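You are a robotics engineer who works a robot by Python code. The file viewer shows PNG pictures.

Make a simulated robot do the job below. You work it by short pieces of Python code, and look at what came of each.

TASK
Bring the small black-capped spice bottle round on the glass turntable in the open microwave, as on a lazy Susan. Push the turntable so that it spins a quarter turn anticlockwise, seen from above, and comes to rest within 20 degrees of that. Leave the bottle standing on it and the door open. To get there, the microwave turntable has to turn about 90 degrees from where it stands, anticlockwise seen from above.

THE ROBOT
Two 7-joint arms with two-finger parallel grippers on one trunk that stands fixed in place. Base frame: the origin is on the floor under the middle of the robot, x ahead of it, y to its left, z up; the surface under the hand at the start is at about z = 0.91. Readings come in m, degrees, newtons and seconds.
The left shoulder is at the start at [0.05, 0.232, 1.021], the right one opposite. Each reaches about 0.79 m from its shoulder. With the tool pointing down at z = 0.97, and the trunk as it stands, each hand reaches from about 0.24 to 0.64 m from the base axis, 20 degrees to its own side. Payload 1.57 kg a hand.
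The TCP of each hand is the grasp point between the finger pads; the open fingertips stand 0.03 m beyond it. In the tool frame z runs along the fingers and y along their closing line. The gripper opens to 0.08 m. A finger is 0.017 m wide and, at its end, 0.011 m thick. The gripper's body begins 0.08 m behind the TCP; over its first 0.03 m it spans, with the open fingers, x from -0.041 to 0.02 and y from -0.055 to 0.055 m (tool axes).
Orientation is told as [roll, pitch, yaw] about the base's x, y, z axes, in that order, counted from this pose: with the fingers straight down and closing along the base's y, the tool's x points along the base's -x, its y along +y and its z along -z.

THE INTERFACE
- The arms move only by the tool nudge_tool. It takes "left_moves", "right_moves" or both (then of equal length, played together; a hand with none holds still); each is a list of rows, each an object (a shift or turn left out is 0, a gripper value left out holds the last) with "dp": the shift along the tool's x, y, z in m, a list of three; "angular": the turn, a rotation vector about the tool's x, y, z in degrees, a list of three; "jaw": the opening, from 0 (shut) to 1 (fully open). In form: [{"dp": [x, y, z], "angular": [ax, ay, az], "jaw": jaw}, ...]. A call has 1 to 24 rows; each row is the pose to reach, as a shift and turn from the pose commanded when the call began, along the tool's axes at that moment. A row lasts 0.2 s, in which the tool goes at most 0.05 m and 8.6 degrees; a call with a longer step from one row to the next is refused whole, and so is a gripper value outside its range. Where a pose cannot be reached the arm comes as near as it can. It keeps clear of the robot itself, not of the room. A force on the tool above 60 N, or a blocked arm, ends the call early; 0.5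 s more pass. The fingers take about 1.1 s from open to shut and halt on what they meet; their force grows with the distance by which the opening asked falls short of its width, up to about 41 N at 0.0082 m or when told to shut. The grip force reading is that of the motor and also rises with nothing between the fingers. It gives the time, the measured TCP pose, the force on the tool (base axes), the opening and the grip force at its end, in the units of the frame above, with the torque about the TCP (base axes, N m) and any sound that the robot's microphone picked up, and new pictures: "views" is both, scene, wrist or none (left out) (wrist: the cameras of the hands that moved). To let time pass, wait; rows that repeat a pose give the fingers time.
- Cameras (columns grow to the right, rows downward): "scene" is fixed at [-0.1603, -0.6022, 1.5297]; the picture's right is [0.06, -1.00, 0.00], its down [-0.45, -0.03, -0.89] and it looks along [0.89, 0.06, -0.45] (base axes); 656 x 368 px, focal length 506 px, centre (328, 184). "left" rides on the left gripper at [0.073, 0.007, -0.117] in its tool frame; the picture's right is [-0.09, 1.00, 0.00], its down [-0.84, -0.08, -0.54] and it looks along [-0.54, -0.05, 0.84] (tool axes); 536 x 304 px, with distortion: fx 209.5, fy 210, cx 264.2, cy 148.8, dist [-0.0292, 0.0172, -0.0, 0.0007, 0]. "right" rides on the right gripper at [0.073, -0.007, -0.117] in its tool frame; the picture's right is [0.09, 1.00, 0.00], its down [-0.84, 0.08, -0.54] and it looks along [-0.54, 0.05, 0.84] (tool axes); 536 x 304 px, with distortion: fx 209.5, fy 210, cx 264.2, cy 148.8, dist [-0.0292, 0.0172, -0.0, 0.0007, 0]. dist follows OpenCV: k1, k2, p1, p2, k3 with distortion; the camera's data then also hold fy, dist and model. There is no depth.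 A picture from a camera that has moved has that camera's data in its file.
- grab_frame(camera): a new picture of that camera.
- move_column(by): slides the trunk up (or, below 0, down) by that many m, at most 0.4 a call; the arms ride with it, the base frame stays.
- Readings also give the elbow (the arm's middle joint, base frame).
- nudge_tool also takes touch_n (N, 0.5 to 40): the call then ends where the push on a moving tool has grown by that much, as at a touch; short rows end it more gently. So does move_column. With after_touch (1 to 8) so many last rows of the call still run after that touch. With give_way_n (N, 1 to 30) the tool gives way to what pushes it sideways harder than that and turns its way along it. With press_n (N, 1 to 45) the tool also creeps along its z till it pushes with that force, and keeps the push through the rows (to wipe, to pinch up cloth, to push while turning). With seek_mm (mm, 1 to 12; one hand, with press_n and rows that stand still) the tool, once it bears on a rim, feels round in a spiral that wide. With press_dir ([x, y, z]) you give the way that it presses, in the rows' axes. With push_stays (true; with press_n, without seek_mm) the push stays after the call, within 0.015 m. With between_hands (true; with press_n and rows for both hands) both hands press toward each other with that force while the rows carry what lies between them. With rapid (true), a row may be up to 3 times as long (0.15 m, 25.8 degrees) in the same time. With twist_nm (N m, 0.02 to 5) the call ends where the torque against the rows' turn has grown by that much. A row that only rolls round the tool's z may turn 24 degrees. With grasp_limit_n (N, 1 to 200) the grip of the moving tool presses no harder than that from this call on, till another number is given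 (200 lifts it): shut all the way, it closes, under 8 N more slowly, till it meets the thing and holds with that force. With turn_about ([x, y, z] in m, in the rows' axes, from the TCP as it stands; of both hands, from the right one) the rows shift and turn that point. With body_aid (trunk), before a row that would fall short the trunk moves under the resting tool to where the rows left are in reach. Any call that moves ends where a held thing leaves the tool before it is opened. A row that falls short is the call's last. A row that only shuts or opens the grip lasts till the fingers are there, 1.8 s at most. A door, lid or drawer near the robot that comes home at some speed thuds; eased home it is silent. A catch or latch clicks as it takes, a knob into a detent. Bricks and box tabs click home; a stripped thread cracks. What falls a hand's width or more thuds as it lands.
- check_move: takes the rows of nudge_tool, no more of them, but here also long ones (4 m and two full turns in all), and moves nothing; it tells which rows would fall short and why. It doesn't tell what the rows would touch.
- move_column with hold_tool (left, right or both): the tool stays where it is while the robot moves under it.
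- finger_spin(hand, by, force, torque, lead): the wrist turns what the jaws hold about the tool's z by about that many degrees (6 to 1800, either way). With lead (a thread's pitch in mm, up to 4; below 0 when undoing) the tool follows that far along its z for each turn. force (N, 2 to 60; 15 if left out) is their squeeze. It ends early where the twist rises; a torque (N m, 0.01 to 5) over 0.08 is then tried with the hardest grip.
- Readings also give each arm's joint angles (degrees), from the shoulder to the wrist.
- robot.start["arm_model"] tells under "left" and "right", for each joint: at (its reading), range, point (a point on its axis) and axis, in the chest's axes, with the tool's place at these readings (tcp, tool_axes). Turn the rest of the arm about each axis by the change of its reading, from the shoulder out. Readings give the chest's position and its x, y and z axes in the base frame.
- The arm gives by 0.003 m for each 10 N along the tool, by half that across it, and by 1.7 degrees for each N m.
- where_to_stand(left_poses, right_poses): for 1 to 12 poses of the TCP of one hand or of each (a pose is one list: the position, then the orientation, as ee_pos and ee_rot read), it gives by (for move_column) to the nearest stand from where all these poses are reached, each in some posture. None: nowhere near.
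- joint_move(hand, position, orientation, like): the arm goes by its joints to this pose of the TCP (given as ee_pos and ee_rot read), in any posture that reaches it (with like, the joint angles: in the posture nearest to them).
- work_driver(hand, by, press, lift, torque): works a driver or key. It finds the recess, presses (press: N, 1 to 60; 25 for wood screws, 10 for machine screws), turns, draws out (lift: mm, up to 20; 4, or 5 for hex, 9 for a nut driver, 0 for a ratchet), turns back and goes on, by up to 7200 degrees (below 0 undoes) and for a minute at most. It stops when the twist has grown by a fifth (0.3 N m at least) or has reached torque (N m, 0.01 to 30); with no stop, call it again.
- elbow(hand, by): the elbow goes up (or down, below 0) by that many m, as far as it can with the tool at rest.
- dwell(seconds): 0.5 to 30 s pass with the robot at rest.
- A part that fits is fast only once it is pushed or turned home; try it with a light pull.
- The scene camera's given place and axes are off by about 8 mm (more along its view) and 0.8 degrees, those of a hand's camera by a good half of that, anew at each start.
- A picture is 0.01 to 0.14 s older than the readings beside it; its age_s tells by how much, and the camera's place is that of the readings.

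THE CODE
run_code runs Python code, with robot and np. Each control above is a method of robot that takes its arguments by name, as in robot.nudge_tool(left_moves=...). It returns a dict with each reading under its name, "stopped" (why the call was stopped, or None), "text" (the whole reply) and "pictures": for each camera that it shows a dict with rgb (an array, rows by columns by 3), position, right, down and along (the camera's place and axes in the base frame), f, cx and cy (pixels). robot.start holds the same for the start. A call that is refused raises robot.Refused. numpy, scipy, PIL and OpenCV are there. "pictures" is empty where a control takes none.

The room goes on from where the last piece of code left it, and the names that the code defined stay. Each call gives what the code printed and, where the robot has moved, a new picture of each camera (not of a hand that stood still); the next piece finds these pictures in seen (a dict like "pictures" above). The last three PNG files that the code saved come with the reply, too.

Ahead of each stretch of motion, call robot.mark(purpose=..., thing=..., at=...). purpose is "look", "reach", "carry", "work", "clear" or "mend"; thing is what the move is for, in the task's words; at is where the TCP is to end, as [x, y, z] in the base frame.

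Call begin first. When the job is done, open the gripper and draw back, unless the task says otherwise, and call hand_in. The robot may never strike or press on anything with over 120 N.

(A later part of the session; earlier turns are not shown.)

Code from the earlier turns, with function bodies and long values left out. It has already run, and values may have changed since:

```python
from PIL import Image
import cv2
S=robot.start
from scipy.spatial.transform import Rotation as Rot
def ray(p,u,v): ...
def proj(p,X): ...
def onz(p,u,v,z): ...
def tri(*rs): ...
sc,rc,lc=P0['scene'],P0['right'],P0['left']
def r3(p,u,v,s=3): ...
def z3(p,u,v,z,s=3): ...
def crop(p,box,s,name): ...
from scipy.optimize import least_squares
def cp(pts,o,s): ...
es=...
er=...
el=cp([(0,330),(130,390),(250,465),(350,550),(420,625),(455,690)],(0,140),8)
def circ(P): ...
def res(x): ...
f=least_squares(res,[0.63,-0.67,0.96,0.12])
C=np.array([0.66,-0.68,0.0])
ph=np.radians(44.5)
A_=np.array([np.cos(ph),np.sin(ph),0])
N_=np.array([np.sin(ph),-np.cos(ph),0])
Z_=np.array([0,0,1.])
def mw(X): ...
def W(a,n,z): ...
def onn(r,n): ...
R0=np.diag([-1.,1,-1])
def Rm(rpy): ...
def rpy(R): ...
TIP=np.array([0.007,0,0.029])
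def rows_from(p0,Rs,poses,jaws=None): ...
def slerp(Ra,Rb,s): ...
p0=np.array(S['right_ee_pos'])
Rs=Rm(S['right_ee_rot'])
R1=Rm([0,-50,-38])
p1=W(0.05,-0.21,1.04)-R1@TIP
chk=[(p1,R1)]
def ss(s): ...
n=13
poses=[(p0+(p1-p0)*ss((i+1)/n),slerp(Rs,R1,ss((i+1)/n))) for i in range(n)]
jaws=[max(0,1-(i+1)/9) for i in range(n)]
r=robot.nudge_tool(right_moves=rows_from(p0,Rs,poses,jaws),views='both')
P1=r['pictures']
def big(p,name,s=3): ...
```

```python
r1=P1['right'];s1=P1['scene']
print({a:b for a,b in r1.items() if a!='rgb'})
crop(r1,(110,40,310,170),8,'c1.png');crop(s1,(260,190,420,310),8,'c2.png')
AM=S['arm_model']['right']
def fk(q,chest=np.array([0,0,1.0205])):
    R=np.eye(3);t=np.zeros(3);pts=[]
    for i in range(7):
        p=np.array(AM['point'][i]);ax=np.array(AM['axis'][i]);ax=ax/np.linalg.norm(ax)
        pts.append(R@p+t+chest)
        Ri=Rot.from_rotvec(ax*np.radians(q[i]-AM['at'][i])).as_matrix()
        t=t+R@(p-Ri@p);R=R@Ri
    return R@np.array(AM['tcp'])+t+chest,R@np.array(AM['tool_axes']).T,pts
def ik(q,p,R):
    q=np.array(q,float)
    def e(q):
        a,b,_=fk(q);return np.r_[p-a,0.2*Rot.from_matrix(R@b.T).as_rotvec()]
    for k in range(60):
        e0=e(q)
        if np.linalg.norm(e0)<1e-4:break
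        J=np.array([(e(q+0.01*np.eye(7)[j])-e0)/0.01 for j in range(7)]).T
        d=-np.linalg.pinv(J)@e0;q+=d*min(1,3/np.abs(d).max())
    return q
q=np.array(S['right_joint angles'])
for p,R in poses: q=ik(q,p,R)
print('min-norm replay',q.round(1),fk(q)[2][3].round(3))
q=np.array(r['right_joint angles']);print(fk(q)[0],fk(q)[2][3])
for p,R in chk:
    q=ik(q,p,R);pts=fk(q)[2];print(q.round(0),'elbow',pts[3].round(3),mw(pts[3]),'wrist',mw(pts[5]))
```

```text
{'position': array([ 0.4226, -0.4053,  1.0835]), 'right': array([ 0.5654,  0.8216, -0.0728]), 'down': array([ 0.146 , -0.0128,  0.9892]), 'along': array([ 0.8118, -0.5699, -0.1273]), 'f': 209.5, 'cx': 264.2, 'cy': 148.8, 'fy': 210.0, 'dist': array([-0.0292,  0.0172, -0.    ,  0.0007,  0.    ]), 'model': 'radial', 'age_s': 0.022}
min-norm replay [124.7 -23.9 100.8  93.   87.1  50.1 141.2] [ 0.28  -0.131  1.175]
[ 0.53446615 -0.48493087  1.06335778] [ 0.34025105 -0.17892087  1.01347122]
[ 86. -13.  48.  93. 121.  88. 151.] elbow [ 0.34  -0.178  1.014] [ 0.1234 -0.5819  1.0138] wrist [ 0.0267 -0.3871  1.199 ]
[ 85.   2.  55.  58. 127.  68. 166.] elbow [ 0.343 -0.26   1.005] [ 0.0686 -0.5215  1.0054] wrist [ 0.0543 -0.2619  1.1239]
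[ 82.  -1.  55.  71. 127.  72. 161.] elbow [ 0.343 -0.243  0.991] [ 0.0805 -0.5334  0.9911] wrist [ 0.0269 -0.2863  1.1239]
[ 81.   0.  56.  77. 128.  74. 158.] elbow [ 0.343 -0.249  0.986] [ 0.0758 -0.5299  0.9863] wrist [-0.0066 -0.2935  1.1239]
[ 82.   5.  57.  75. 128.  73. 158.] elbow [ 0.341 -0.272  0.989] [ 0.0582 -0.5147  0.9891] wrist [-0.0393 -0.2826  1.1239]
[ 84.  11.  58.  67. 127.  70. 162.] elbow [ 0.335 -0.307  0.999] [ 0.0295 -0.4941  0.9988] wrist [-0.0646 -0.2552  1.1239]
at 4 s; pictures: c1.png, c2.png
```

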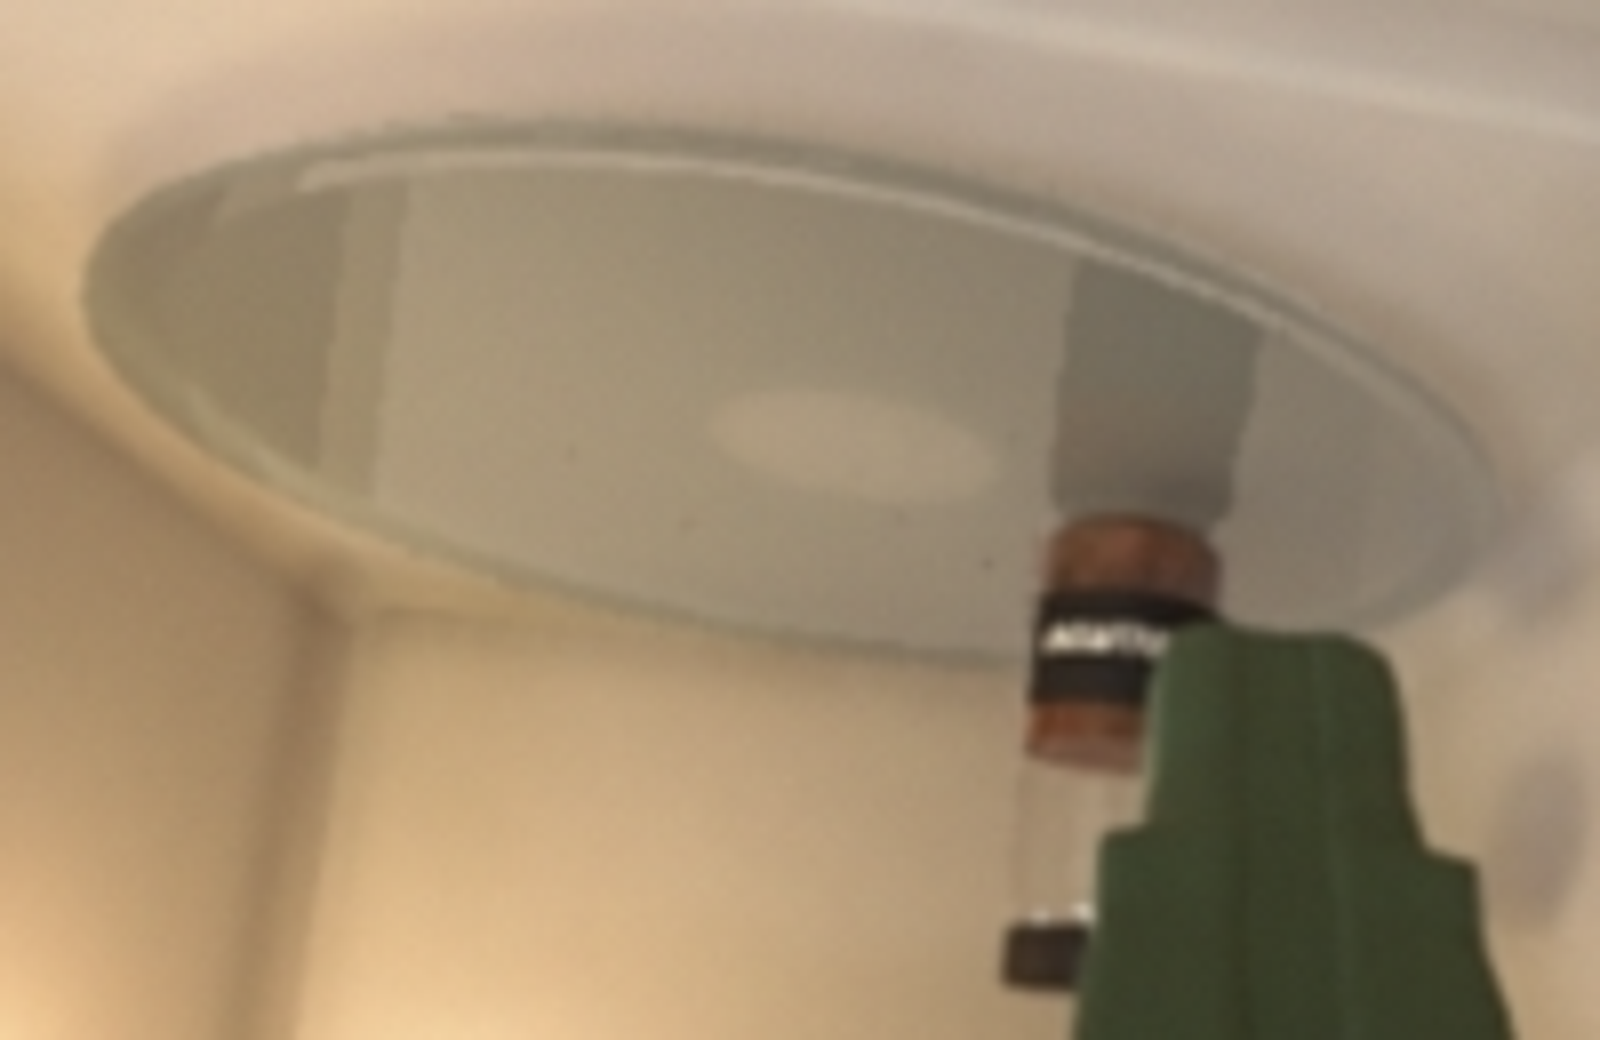

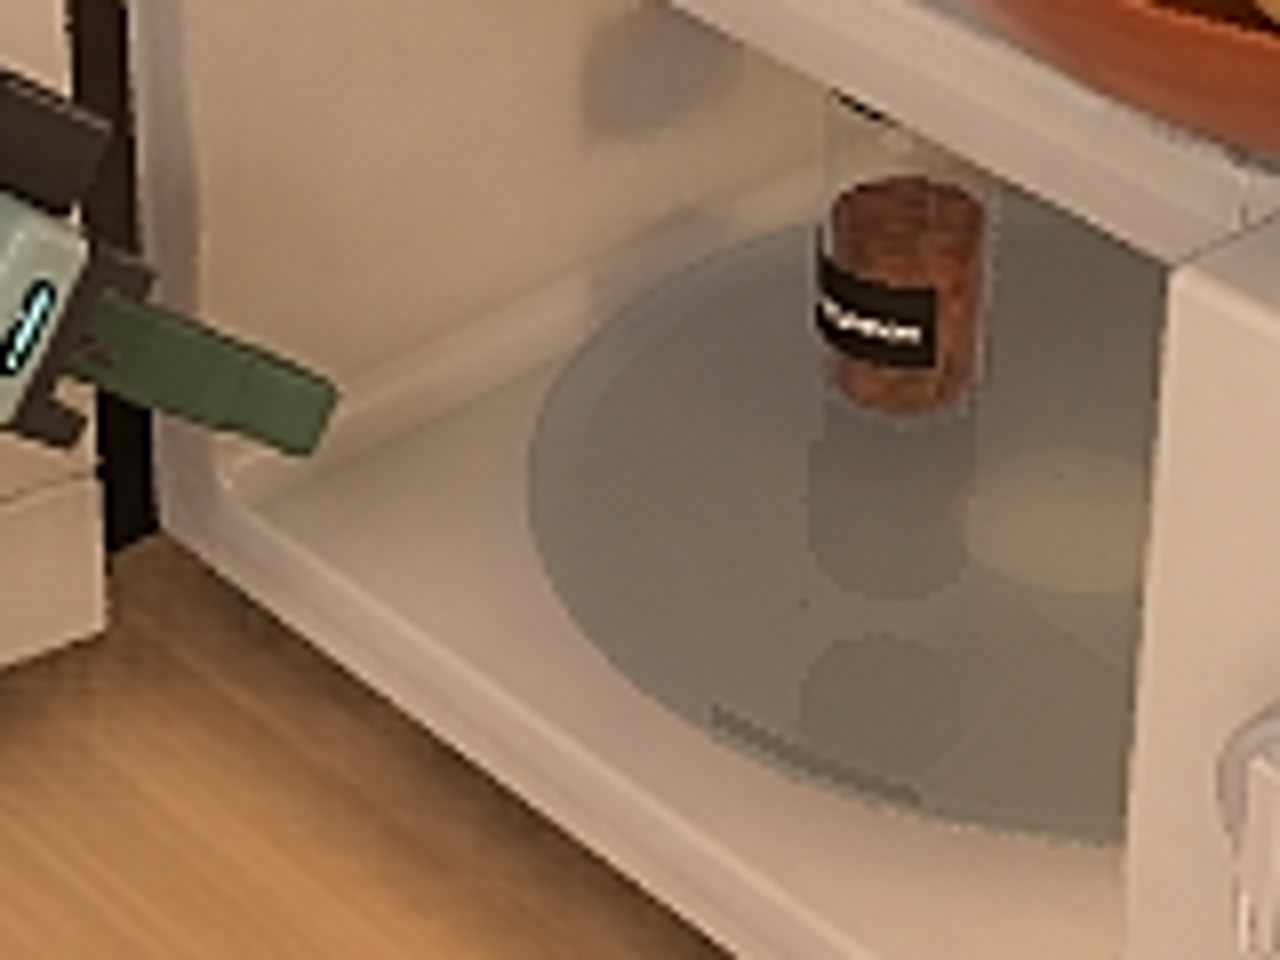

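```python
def adj(p,x):
    M=np.stack([p['right'],p['down'],p['along']],1);M2=M@Rot.from_rotvec(x[3:]).as_matrix()
    d=dict(p);d['position']=np.array(p['position'])+M@x[:3];d['right'],d['down'],d['along']=M2.T;return d
e1n=cp([(200,178),(350,135),(520,116),(700,124),(900,165),(1100,226),(1300,315),(1430,400)],(110,40),8) # near, lower edge
e1s=cp([(82,300),(1507,515)],(110,40),8)
e1f=cp([(140,402),(230,472),(370,537),(550,597),(750,643),(950,668),(1400,625),(1470,580)],(110,40),8)
def c3(u,v,s=3): return ((u+.5)/s-.5,(v+.5)/s-.5)
pr=np.array(r['right_ee_pos']);Rr=Rm(r['right_ee_rot'])
feat=[ {'s':c3(1189,1080),'r':c3(492,311)},{'s':c3(1222,672),'r':c3(135,618)},
 {'s':c3(820,805),'r':c3(818,592),'r1':c3(1120,68)},{'s':c3(742,752),'r':c3(885,630),'r1':c3(1325,150)},
 {'s':c3(1251,925),'r':c3(243,302)},{'s':c3(1235,1088),'r':c3(394,243)},
 {'s':cp([(1078,521)],(260,190),8)[0],'r1':cp([(853,447)],(110,40),8)[0]},
 {'s':cp([(908,215)],(260,190),8)[0],'r':cp([(812,882)],(50,90),6)[0],'r1':cp([(1115,752)],(110,40),8)[0]},
 {'s':cp([(100,473)],(260,190),8)[0],'r':cp([(1338,728)],(50,90),6)[0],'r1':c3(1122,203)}]
def res(x):
    cams={'s':adj(sc,x[0:6]),'r':adj(rc,x[6:12]),'r1':adj(r1,x[6:12]),'l':adj(lc,x[12:18])}
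    cx,cy,z,rad=x[18:22];out=[]
    out+=list(x[0:3]/0.006)+list(x[3:6]/np.radians(.55))+list(x[6:9]/.003)+list(x[9:12]/np.radians(.3))+list(x[12:15]/.003)+list(x[15:18]/np.radians(.3))
    for i,f in enumerate(feat):
        X=x[22+3*i:25+3*i]
        for k,uv in f.items(): out+=list((proj(cams[k],X)[0]-uv)/1.0)
    def e(k,pts,dz):
        for u,v in pts:
            g=lambda u,v: np.linalg.norm(onz(cams[k],u,v,z+dz)[:2]-[cx,cy])-rad
            g0=g(u,v);out.append(g0/np.hypot(g(u+.5,v)-g0,g(u,v+.5)-g0)*.5/0.8)
    e('s',es[:5],0.002);e('s',es[5:],-0.003);e('r',er,0);e('l',el,-0.003);e('r1',e1n,-0.003);e('r1',e1s,0);e('r1',e1f,0.003)
    return np.array(out)
cams={'s':sc,'r':rc,'r1':r1}
x0=np.r_[np.zeros(18),0.66,-0.68,0.965,0.14,np.concatenate([tri(*[ray(cams[k],*uv) for k,uv in f.items()])[0] for f in feat])]
F=least_squares(res,x0,x_scale=0.01,loss='soft_l1');x=F.x
print(x[:18].round(4),'\nplate',x[18:22].round(4),'rms',np.sqrt(np.mean(F.fun**2)));print(x[22:].reshape(-1,3).round(4))
XS,XR=x[0:6].copy(),x[6:12].copy()
Cc=np.array([x[18],x[19],0]);B0=x[22+21:25+21];print('bottle',np.degrees(np.arctan2(*(B0-Cc)[1::-1])),np.linalg.norm((B0-Cc)[:2]))
sa=adj(sc,XS)
for uv in [(548,412),(503,388),(603,480),(597,493),(432,558),(449,548)]:
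    o,d=ray(sa,*c3(*uv,2));o=Rr.T@(o-pr);d=Rr.T@d
    print(uv,[(o+d*(y-o[1])/d[1]).round(3) for y in (-0.02,-0.01,0)])
crop(s1,(160,160,320,290),8,'c2.png')
```

```text
[ 0.0003  0.0001 -0.0066 -0.0072 -0.0084  0.003  -0.     -0.0002  0.0062
 -0.0043 -0.0029  0.0002  0.0004  0.0018  0.0001 -0.0011  0.0006 -0.004 ] 
plate [ 0.6549 -0.6744  0.9682  0.1345] rms 0.7740179151992247
[[ 0.412  -0.6653  0.9289]
 [ 0.4086 -0.6656  1.1793]
 [ 0.6323 -0.4359  0.9298]
 [ 0.6211 -0.3879  0.9787]
 [ 0.3494 -0.6798  1.0874]
 [ 0.3554 -0.6813  0.9852]
 [ 0.651  -0.6721  0.9581]
 [ 0.6931 -0.6298  1.0165]
 [ 0.6345 -0.4357  0.9747]]
bottle 49.40137320170213 0.058688730686855525
(548, 412) [array([-0.042, -0.02 , -0.092]), array([-0.042, -0.01 , -0.081]), array([-0.041,  0.   , -0.069])]
(503, 388) [array([-0.044, -0.02 , -0.147]), array([-0.044, -0.01 , -0.136]), array([-0.044,  0.   , -0.126])]
(603, 480) [array([-0.009, -0.02 ,  0.006]), array([-0.008, -0.01 ,  0.02 ]), array([-0.008,  0.   ,  0.033])]
(597, 493) [array([ 0.003, -0.02 ,  0.006]), array([ 0.004, -0.01 ,  0.02 ]), array([0.005, 0.   , 0.033])]
(432, 558) [array([ 0.086, -0.02 , -0.137]), array([ 0.088, -0.01 , -0.127]), array([ 0.091,  0.   , -0.116])]
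(449, 548) [array([ 0.076, -0.02 , -0.126]), array([ 0.078, -0.01 , -0.115]), array([ 0.081,  0.   , -0.104])]
at 4 s; pictures: c2.png
```

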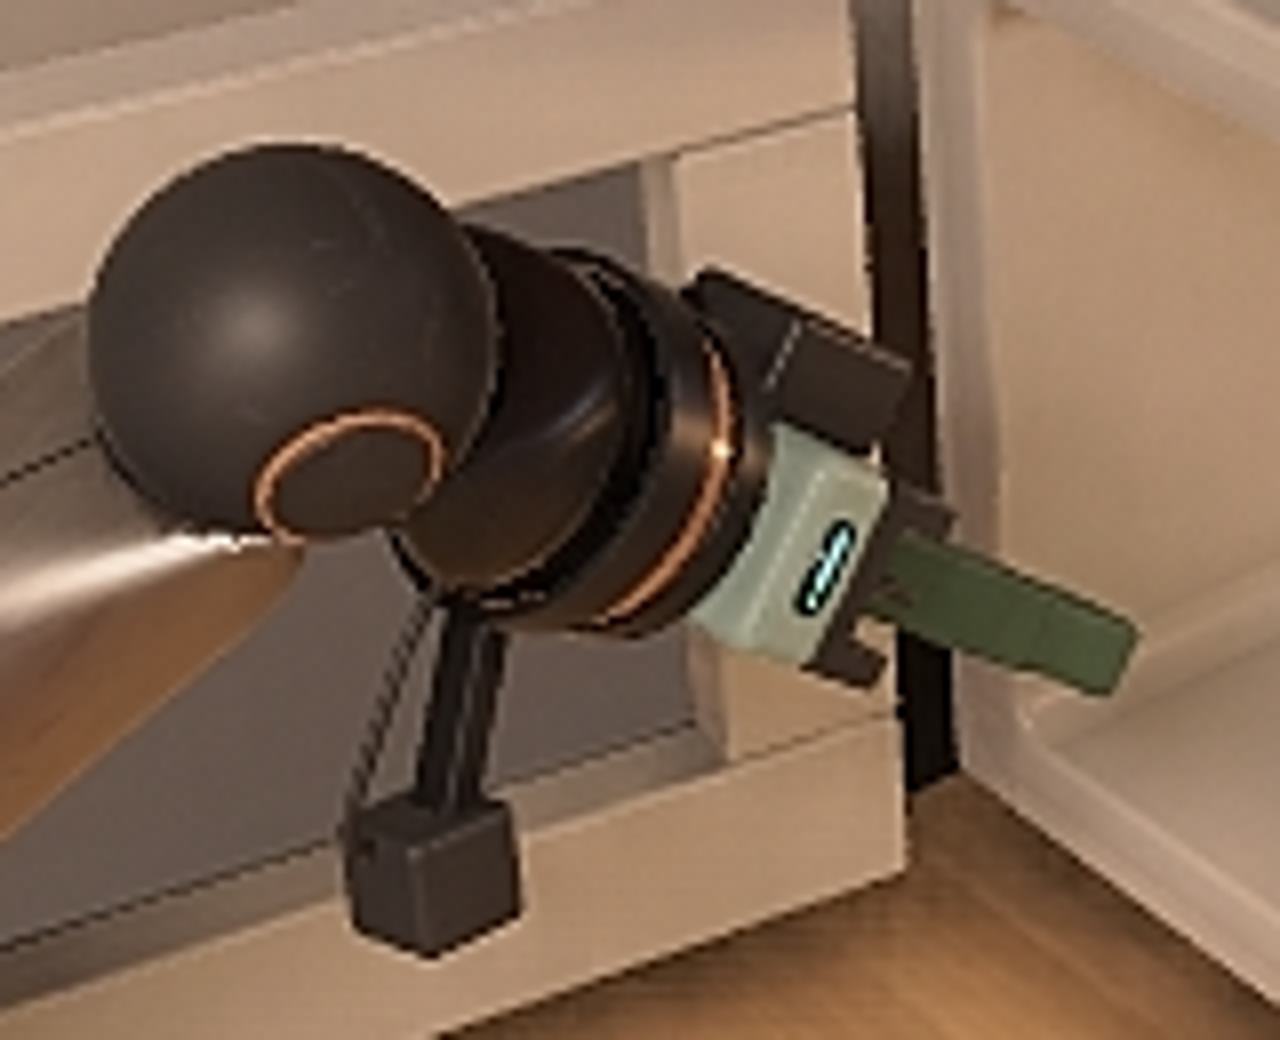

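```python
Cc=np.array([0.653,-0.673,0]);RAD=0.108;TH0=95
def arc(s,z):
    th=np.radians(TH0+90*s);R=Rm([0,-50,-38-12*s]);t=Cc+RAD*np.array([np.cos(th),np.sin(th),0])+z*Z_
    return t-R@TIP,R
p2,R2=arc(0,0.985)
n=8
poses=[(p1+(p2-p1)*ss((i+1)/n),R2) for i in range(n)]
robot.mark(purpose='reach',thing='glass turntable in the microwave',at=arc(0,0.968)[0].round(3).tolist())
r=robot.nudge_tool(right_moves=rows_from(p1,R1,poses),views='both')
print(r['text']);P2=r['pictures']
big(P2['right'],'r1.png',2);big(P2['scene'],'s1.png',2)
```

```text
clock: 6.2
left_ee_pos: [0.409, -0.0354, 1.1552]
left_ee_rot: [-0.1, 0.1, 0.1]
left_ft_force: [0.7, -0.6, -0.4]
left_moment: [-0.02, 0.04, 0.0]
left_finger_gap: 0.0798
left_grasp_force: 0.0
left_joint angles: [138.7, -11.9, -104.7, 34.4, 138.6, -115.3, 51.3]
left_elbow: [0.2393, 0.1512, 1.2282]
right_ee_pos: [0.6303, -0.5557, 1.0069]
right_ee_rot: [-0.3, -50.0, -37.7]
right_ft_force: [0.0, 0.3, -1.0]
right_moment: [-0.03, 0.02, 0.02]
right_finger_gap: 0.0
right_grasp_force: 31.6
right_joint angles: [86.9, 1.5, 55.3, 60.8, 126.1, 70.1, 163.1]
right_elbow: [0.3445, -0.2542, 1.0174]
right joints allow a turn about the tool's z of: [10.0, -350.0]
trunk travel left (down, up): [-0.189, 0.254]
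chest position: [-0.0004, 0.0001, 1.0205]
chest axes: [[1.0, 0.0, 0.0], [0.0, 1.0, 0.0], [0.0, 0.0, 1.0]]
at 6 s; pictures: scene, right, r1.png, s1.png
```

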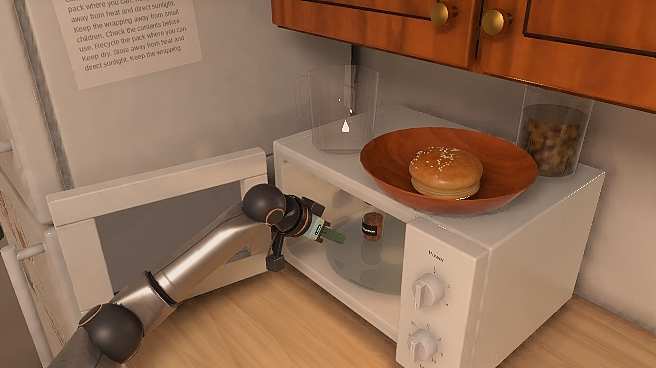

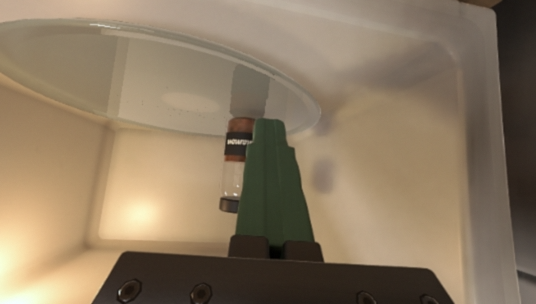

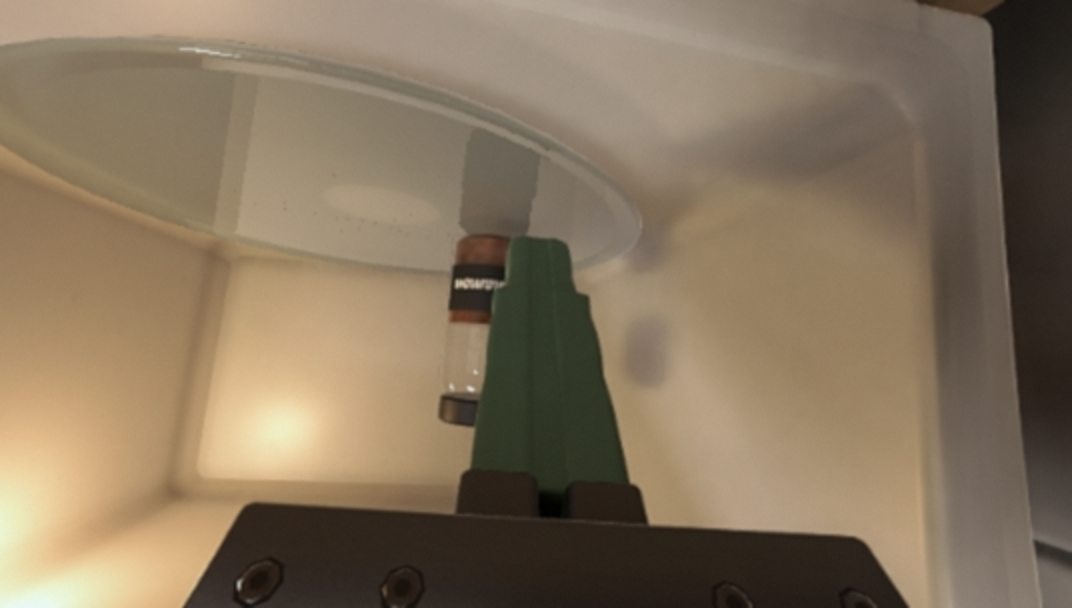

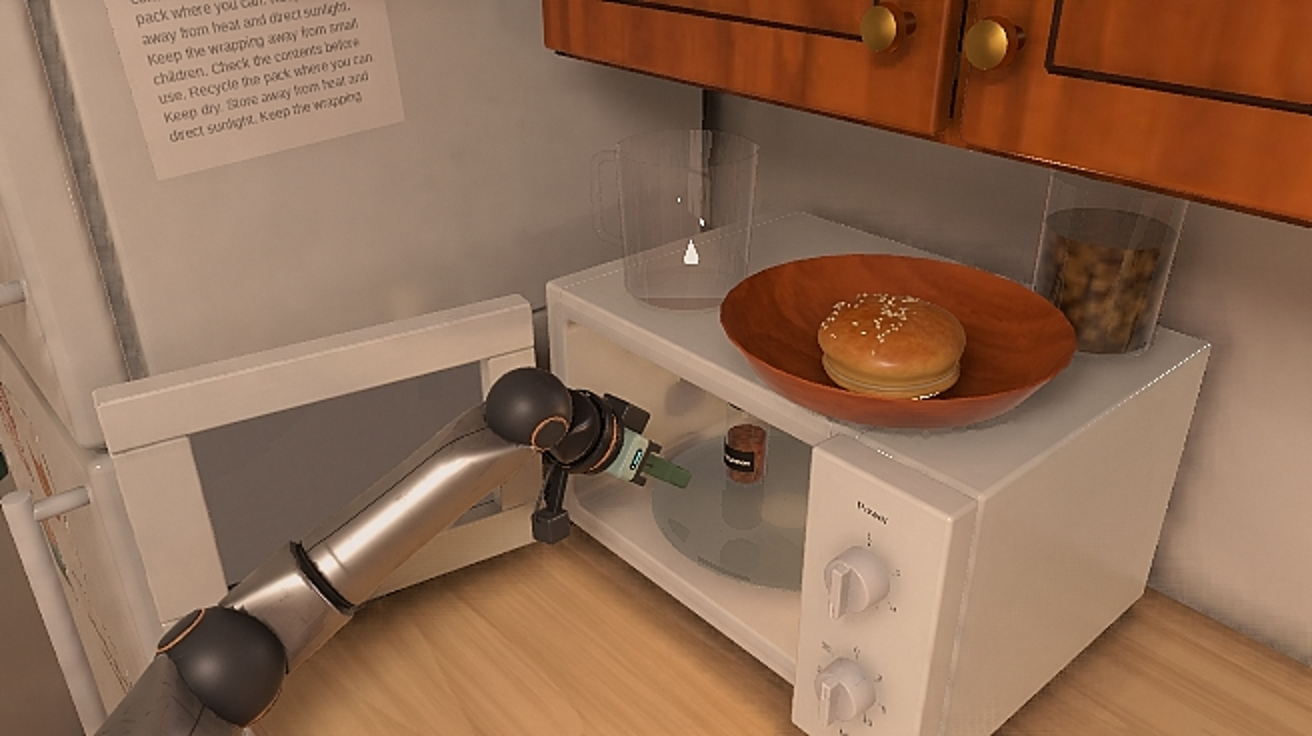

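```python
def overlay(p,name,s=3,extra=()):
    im=cv2.resize(p['rgb'],None,fx=s,fy=s,interpolation=cv2.INTER_CUBIC).copy()
    def dots(X,col):
        for u,v in proj(p,np.array(X)): cv2.circle(im,(int((u+.5)*s),int((v+.5)*s)),2,col,-1)
    ring=lambda r,a,z:[Cc+[r*np.cos(t),r*np.sin(t),z] for t in np.radians(a)]
    dots(ring(.1345,np.arange(0,360,6),.968),(255,0,0));dots(ring(RAD,np.arange(TH0,TH0+91,10),.968),(0,0,255));dots([Cc+[0,0,.958]],(0,255,0))
    if len(extra): dots(extra,(0,255,255))
    Image.fromarray(im).save(name)
overlay(adj(P2['right'],XR),'o.png',extra=[B0,[B0[0],B0[1],.968],np.array(r['right_ee_pos'])+Rm(r['right_ee_rot'])@TIP])
```

```text
at 6 s; pictures: o.png
```

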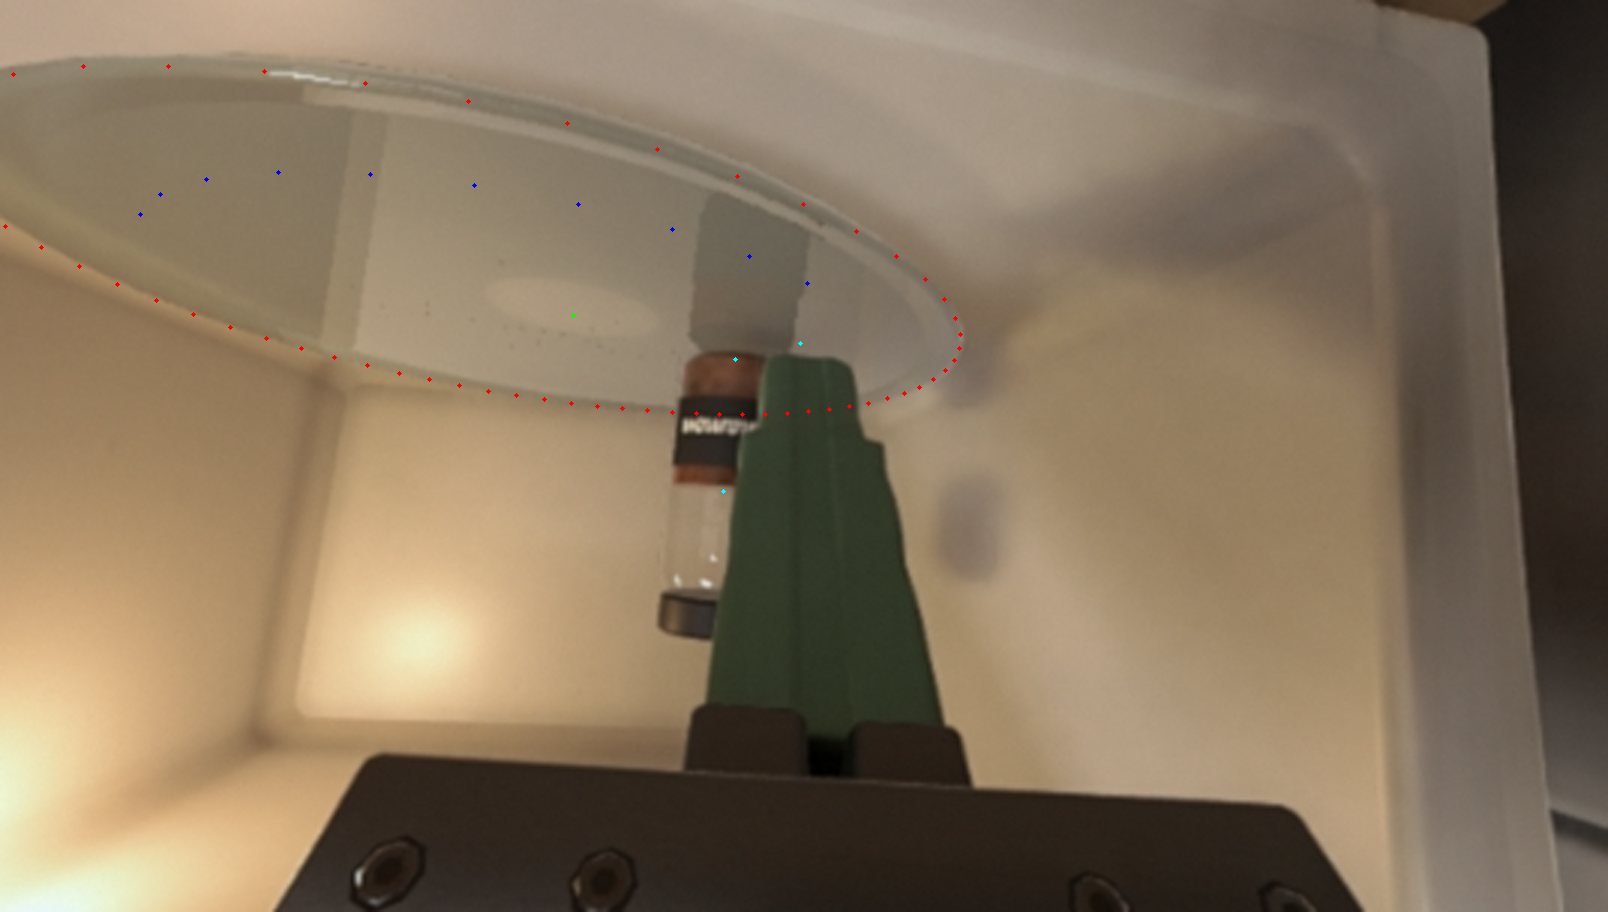

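```python
dz=np.cumsum([0.004,0.004,0.003]+[0.002]*10)
poses=[(p2-d*Z_,R2) for d in dz]
r=robot.nudge_tool(right_moves=rows_from(p2,R2,poses),touch_n=2.5,views='both')
print(r['text']);P3=r['pictures']
print('tip',np.array(r['right_ee_pos'])+Rm(r['right_ee_rot'])@TIP)
```

```text
clock: 8.8
left_ee_pos: [0.409, -0.0354, 1.1552]
left_ee_rot: [0.0, 0.1, 0.1]
left_ft_force: [-0.1, 0.2, -1.0]
left_moment: [-0.02, 0.01, 0.0]
left_finger_gap: 0.0798
left_grasp_force: 0.1
left_joint angles: [138.7, -11.9, -104.7, 34.4, 138.6, -115.3, 51.3]
left_elbow: [0.2393, 0.1512, 1.2282]
right_ee_pos: [0.6299, -0.555, 0.9872]
right_ee_rot: [-0.3, -50.0, -37.7]
right_ft_force: [0.2, -0.1, -0.2]
right_moment: [-0.03, 0.0, 0.0]
right_finger_gap: 0.0
right_grasp_force: 31.1
right_joint angles: [84.6, 0.6, 56.7, 62.6, 127.0, 68.5, 162.1]
right_elbow: [0.3438, -0.2531, 1.0028]
right joints allow a turn about the tool's z of: [10.0, -350.0]
trunk travel left (down, up): [-0.189, 0.254]
chest position: [-0.0004, 0.0001, 1.0205]
chest axes: [[1.0, 0.0, 0.0001], [0.0, 1.0, 0.0], [-0.0001, 0.0, 1.0]]
stopped in row 10 (right hand): the force on the tool changed by as much as was asked; the commanded pose now lies on the row's line, as far along as the tool got
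tip [ 0.64382404 -0.56595363  0.9631971 ]
at 9 s; pictures: scene, right
```

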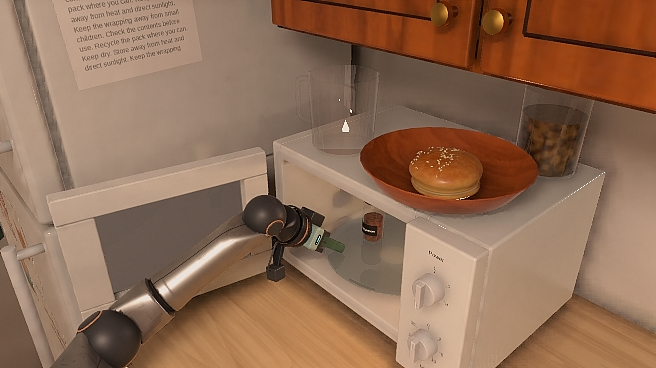

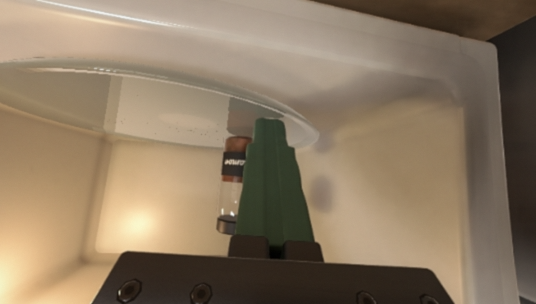

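```python
ZT=0.9635
p3,R3=arc(0,ZT)
sv=[0,0]+[ss((i+1)/22) for i in range(22)]
poses=[arc(s,ZT) for s in sv]
robot.mark(purpose='work',thing='glass turntable in the microwave',at=poses[-1][0].round(3).tolist())
r=robot.nudge_tool(right_moves=rows_from(p3,R3,poses),press_n=4,press_dir=(R3.T@-Z_).tolist(),views='both')
print(r['text']);P4=r['pictures']
print('tip',np.array(r['right_ee_pos'])+Rm(r['right_ee_rot'])@TIP)
def bpos(d,z):
    v=Rot.from_euler('z',d,degrees=True).apply(B0-Cc)+Cc;v[2]=z;return v
ex=[bpos(d,z) for d in (70,90,110) for z in (.965,B0[2])]
overlay(adj(P4['right'],XR),'o.png',extra=ex);overlay(adj(P4['scene'],XS),'o2.png',extra=ex)
```

```text
clock: 13.9
left_ee_pos: [0.4087, -0.0351, 1.1554]
left_ee_rot: [-0.1, 0.1, 0.1]
left_ft_force: [0.3, 0.0, -0.1]
left_moment: [0.0, 0.0, 0.03]
left_finger_gap: 0.0798
left_grasp_force: 0.1
left_joint angles: [138.7, -11.9, -104.7, 34.4, 138.5, -115.3, 51.3]
left_elbow: [0.2393, 0.1512, 1.2282]
right_ee_pos: [0.5339, -0.6717, 0.9882]
right_ee_rot: [0.1, -50.3, -49.9]
right_ft_force: [-0.3, -0.2, 4.7]
right_moment: [-0.06, -0.05, -0.02]
right_finger_gap: 0.0
right_grasp_force: 31.8
right_joint angles: [85.3, 10.4, 61.5, 67.9, 125.9, 68.4, 157.1]
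right_elbow: [0.338, -0.3021, 1.0046]
right joints allow a turn about the tool's z of: [20.0, -350.0]
trunk travel left (down, up): [-0.189, 0.254]
chest position: [-0.0007, 0.0004, 1.0205]
chest axes: [[1.0, 0.0, 0.0004], [0.0, 1.0, -0.0005], [-0.0004, 0.0005, 1.0]]
tip [ 0.54543064 -0.6853145   0.96428996]
at 14 s; pictures: scene, right, o.png, o2.png
```

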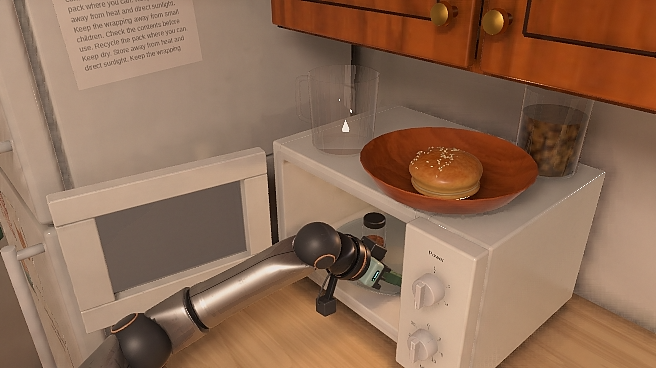

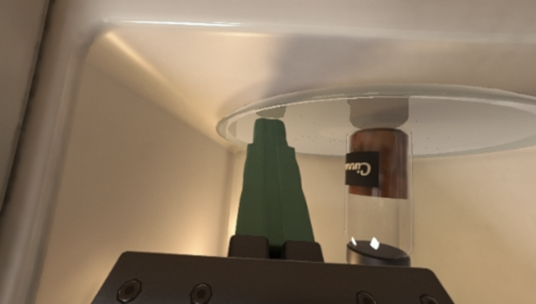

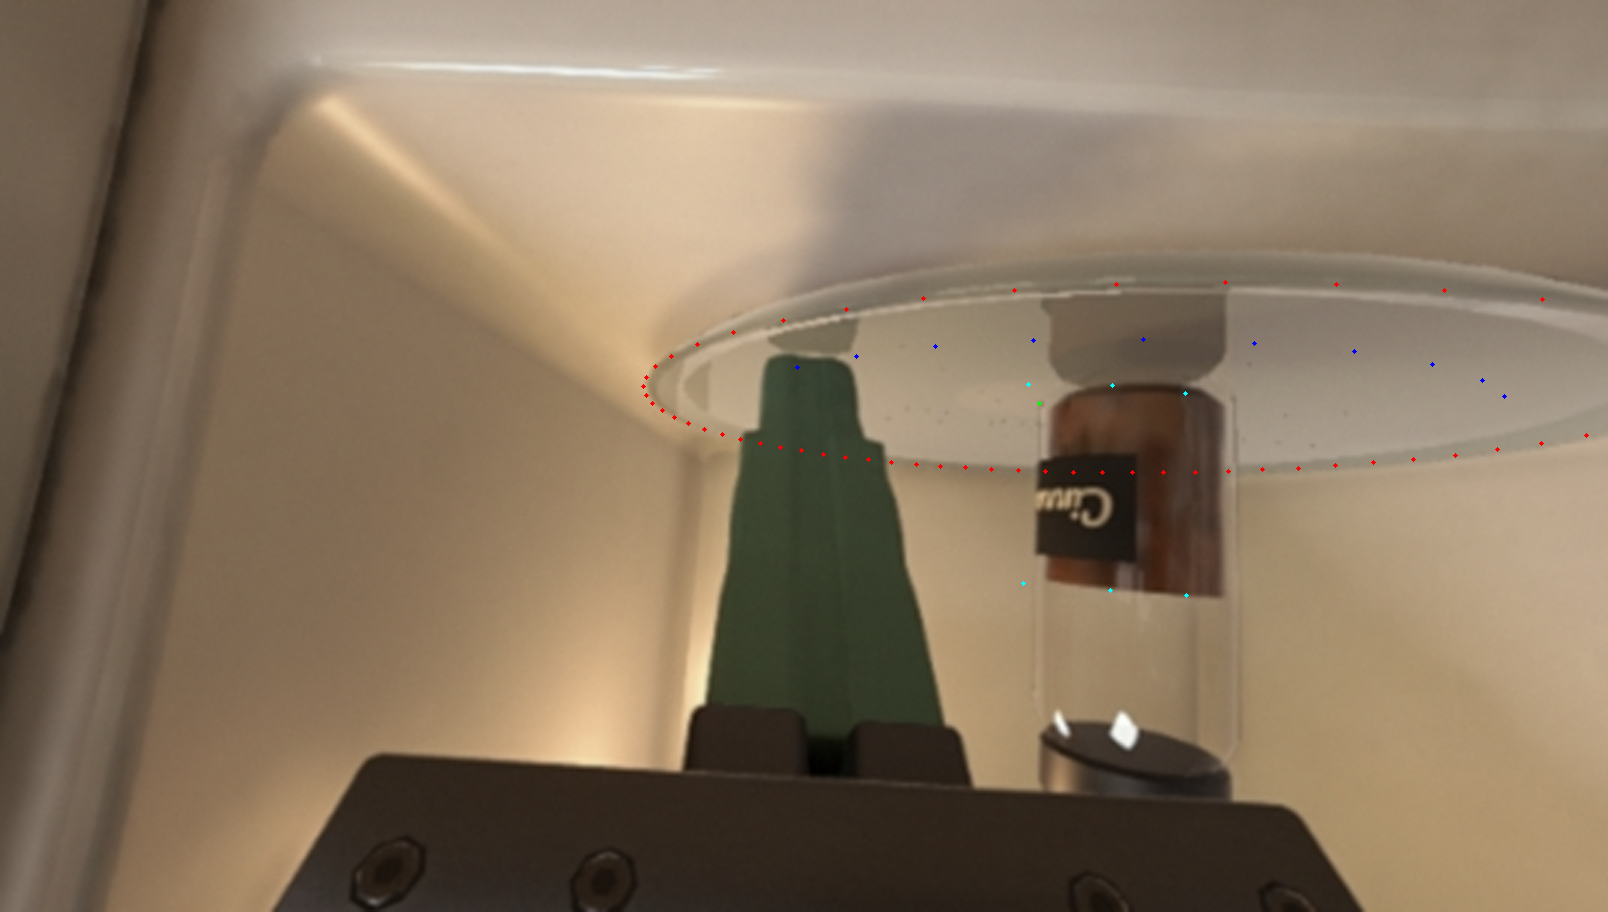

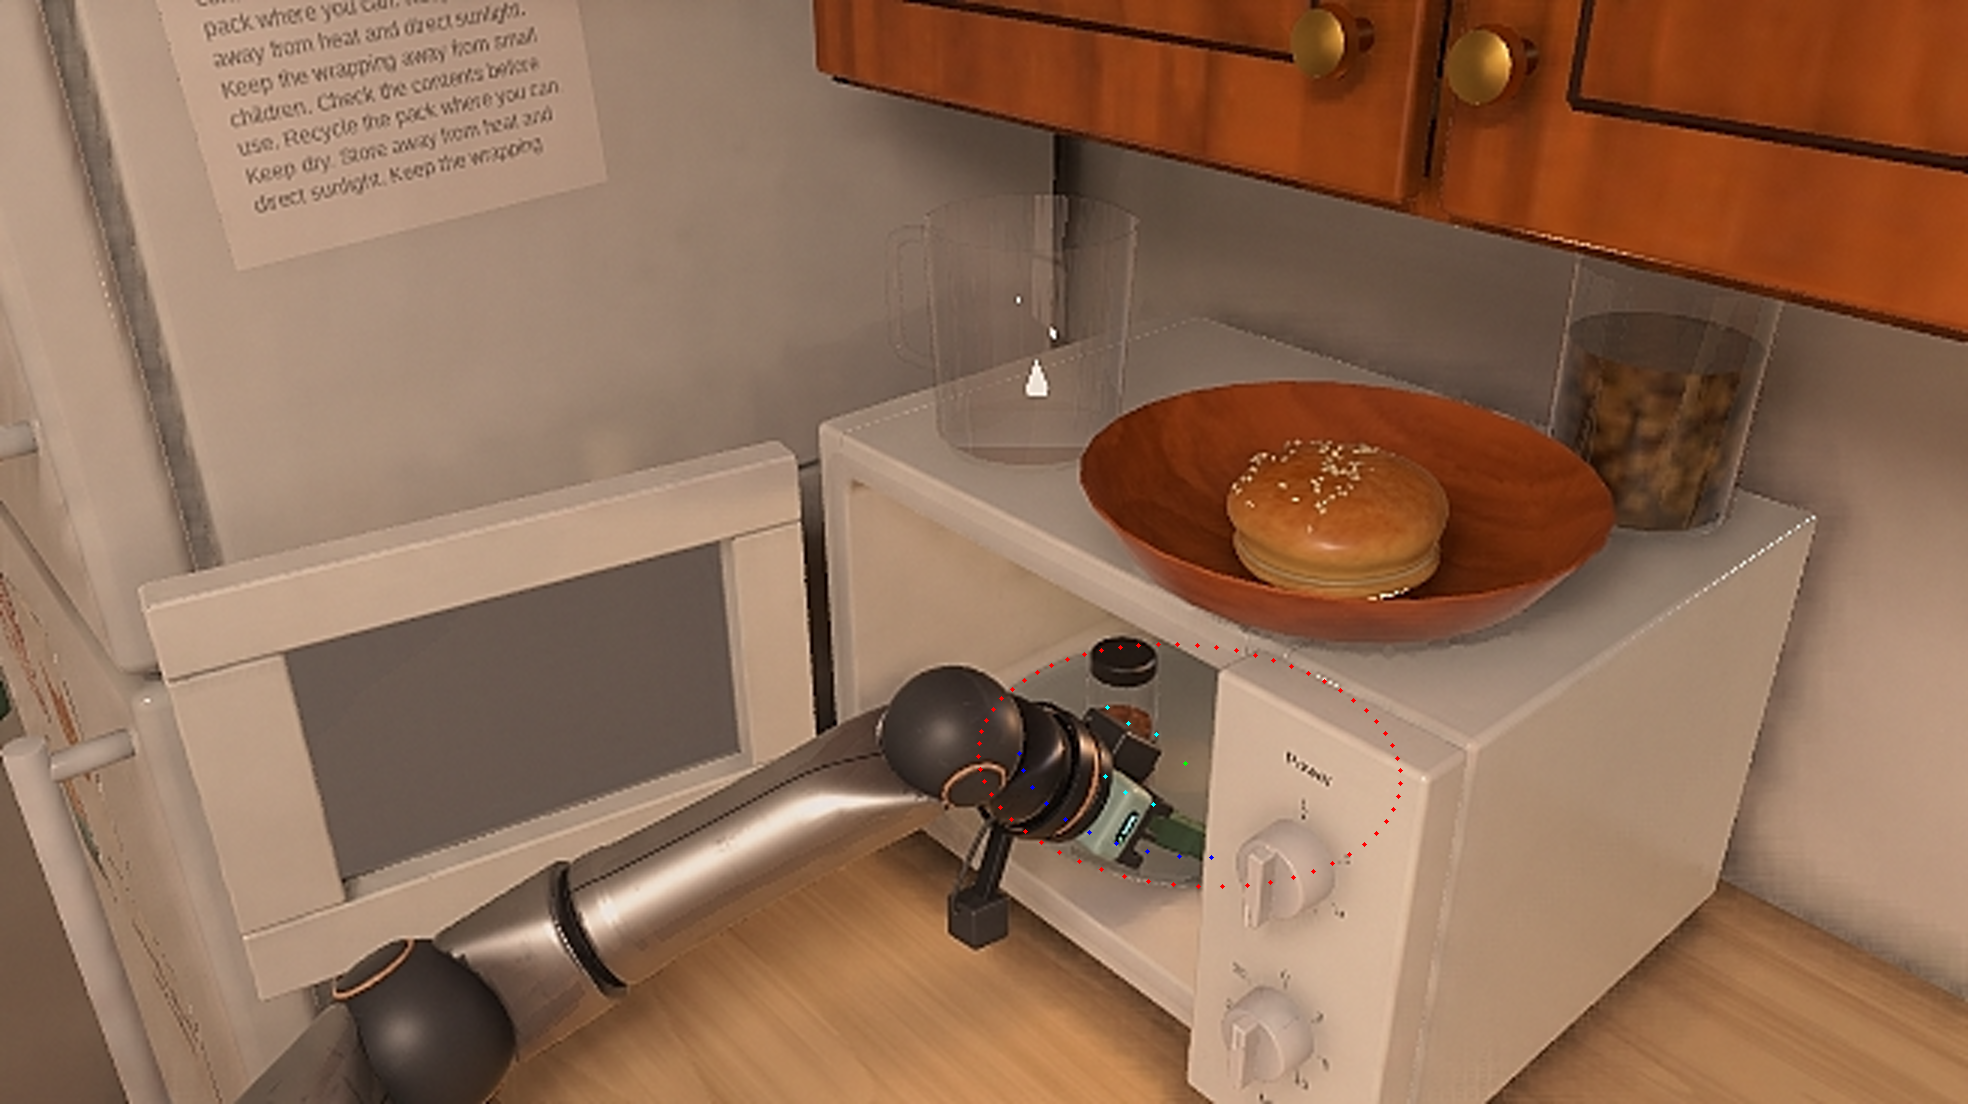

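```python
p4=np.array(r['right_ee_pos']);R4=arc(1,ZT)[1]
pe=W(-0.065,-0.26,1.065)-R4@TIP
ctrl=np.array([p4+0.008*Z_,p4+0.04*Z_,pe+0.08*N_-0.03*Z_,pe])
bez=lambda t:(1-t)**3*ctrl[0]+3*t*(1-t)**2*ctrl[1]+3*t*t*(1-t)*ctrl[2]+t**3*ctrl[3]
n=11
ts=[0.5*ss((i+1)/n)+0.5*np.sin(np.pi/2*(i+1)/n) for i in range(n)]
out=[(p4+0.003*Z_,R4),(p4+0.008*Z_,R4)]+[(bez(t),R4) for t in ts]
jaws=[0]*7+[1/6,2/6,3/6,4/6,5/6,1]
q=np.array(r['right_joint angles'])
for (p,R),j in zip(out,jaws):
    q=ik(q,p,R);print(mw(p+R@TIP),round(j,2),q.round(0),mw(fk(q)[2][3]))
rows=rows_from(p4,R4,out,jaws)
print(robot.check_move(right_moves=rows)['text'])
```

```text
[-0.0855 -0.0766  0.9672] 0 [ 86.  11.  61.  67. 125.  69. 158.] [ 0.0314 -0.4945  1.0099]
[-0.0855 -0.0766  0.9722] 0 [ 87.  11.  61.  66. 125.  69. 158.] [ 0.0306 -0.494   1.0131]
[-0.0851 -0.0787  0.9801] 0 [ 87.  11.  60.  66. 124.  70. 158.] [ 0.0311 -0.4942  1.0174]
[-0.0837 -0.0864  0.9898] 0 [ 88.  10.  60.  68. 124.  71. 157.] [ 0.0359 -0.4971  1.021 ]
[-0.0811 -0.101   1.0006] 0 [ 88.   8.  59.  72. 123.  74. 156.] [ 0.0455 -0.5034  1.0232]
[-0.0777 -0.1221  1.012 ] 0 [ 89.   5.  57.  78. 122.  77. 154.] [ 0.0585 -0.5129  1.0246]
[-0.0739 -0.1479  1.0234] 0 [ 89.   1.  56.  85. 121.  80. 152.] [ 0.0728 -0.5245  1.0256]
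[-0.0704 -0.1757  1.0343] 0.17 [ 89.  -2.  54.  91. 119.  84. 150.] [ 0.0862 -0.5371  1.0269]
[-0.0677 -0.2027  1.0442] 0.33 [ 89.  -5.  52.  97. 117.  87. 147.] [ 0.0975 -0.5489  1.0287]
[-0.066  -0.2263  1.0527] 0.5 [ 90.  -8.  50. 101. 115.  89. 146.] [ 0.1061 -0.559   1.0309]
[-0.0652 -0.2444  1.0592] 0.67 [ 90. -10.  49. 105. 113.  91. 144.] [ 0.112  -0.5664  1.0331]
[-0.065  -0.256   1.0635] 0.83 [ 90. -11.  48. 106. 112.  93. 143.] [ 0.1153 -0.5709  1.0349]
[-0.065 -0.26   1.065] 1 [ 90. -11.  47. 107. 112.  93. 143.] [ 0.1164 -0.5725  1.0355]
every row is in reach
at 14 s; pictures: scene
```

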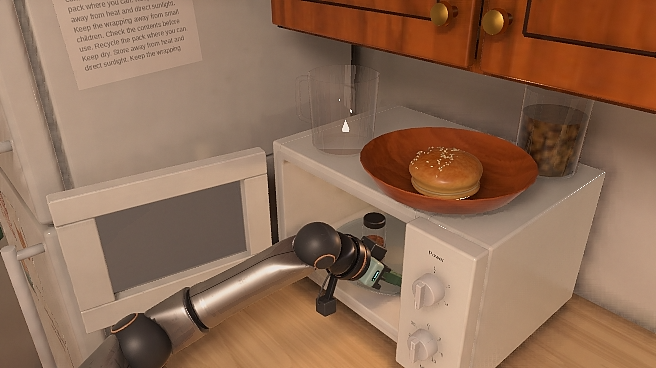

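```python
robot.mark(purpose='clear',thing='glass turntable in the microwave',at=pe.round(3).tolist())
r=robot.nudge_tool(right_moves=rows,views='both')
print(r['text']);P5=r['pictures']
overlay(adj(P5['right'],XR),'o.png',extra=ex);overlay(adj(P5['scene'],XS),'o2.png',extra=ex)
crop(P5['scene'],(260,190,420,310),8,'c2.png')
```

```text
clock: 17.0
left_ee_pos: [0.409, -0.0355, 1.1551]
left_ee_rot: [0.0, 0.1, 0.1]
left_ft_force: [0.4, -0.1, -0.2]
left_moment: [0.02, -0.01, -0.02]
left_finger_gap: 0.0798
left_grasp_force: 0.1
left_joint angles: [138.7, -11.6, -104.7, 35.2, 138.6, -114.9, 51.6]
left_elbow: [0.243, 0.1542, 1.2329]
right_ee_pos: [0.4194, -0.5241, 1.087]
right_ee_rot: [0.0, -50.2, -50.1]
right_ft_force: [0.1, -0.3, 0.0]
right_moment: [0.0, 0.01, 0.0]
right_finger_gap: 0.0803
right_grasp_force: 0.0
right_joint angles: [90.0, -11.9, 47.7, 108.0, 111.6, 92.6, 142.9]
right_elbow: [0.34, -0.188, 1.0346]
right joints allow a turn about the tool's z of: [30.0, -330.0]
trunk travel left (down, up): [-0.189, 0.254]
chest position: [-0.0001, -0.0001, 1.0211]
chest axes: [[1.0, 0.0, 0.0], [0.0, 1.0, 0.0], [0.0, 0.0, 1.0]]
at 17 s; pictures: scene, right, o.png, o2.png, c2.png
```

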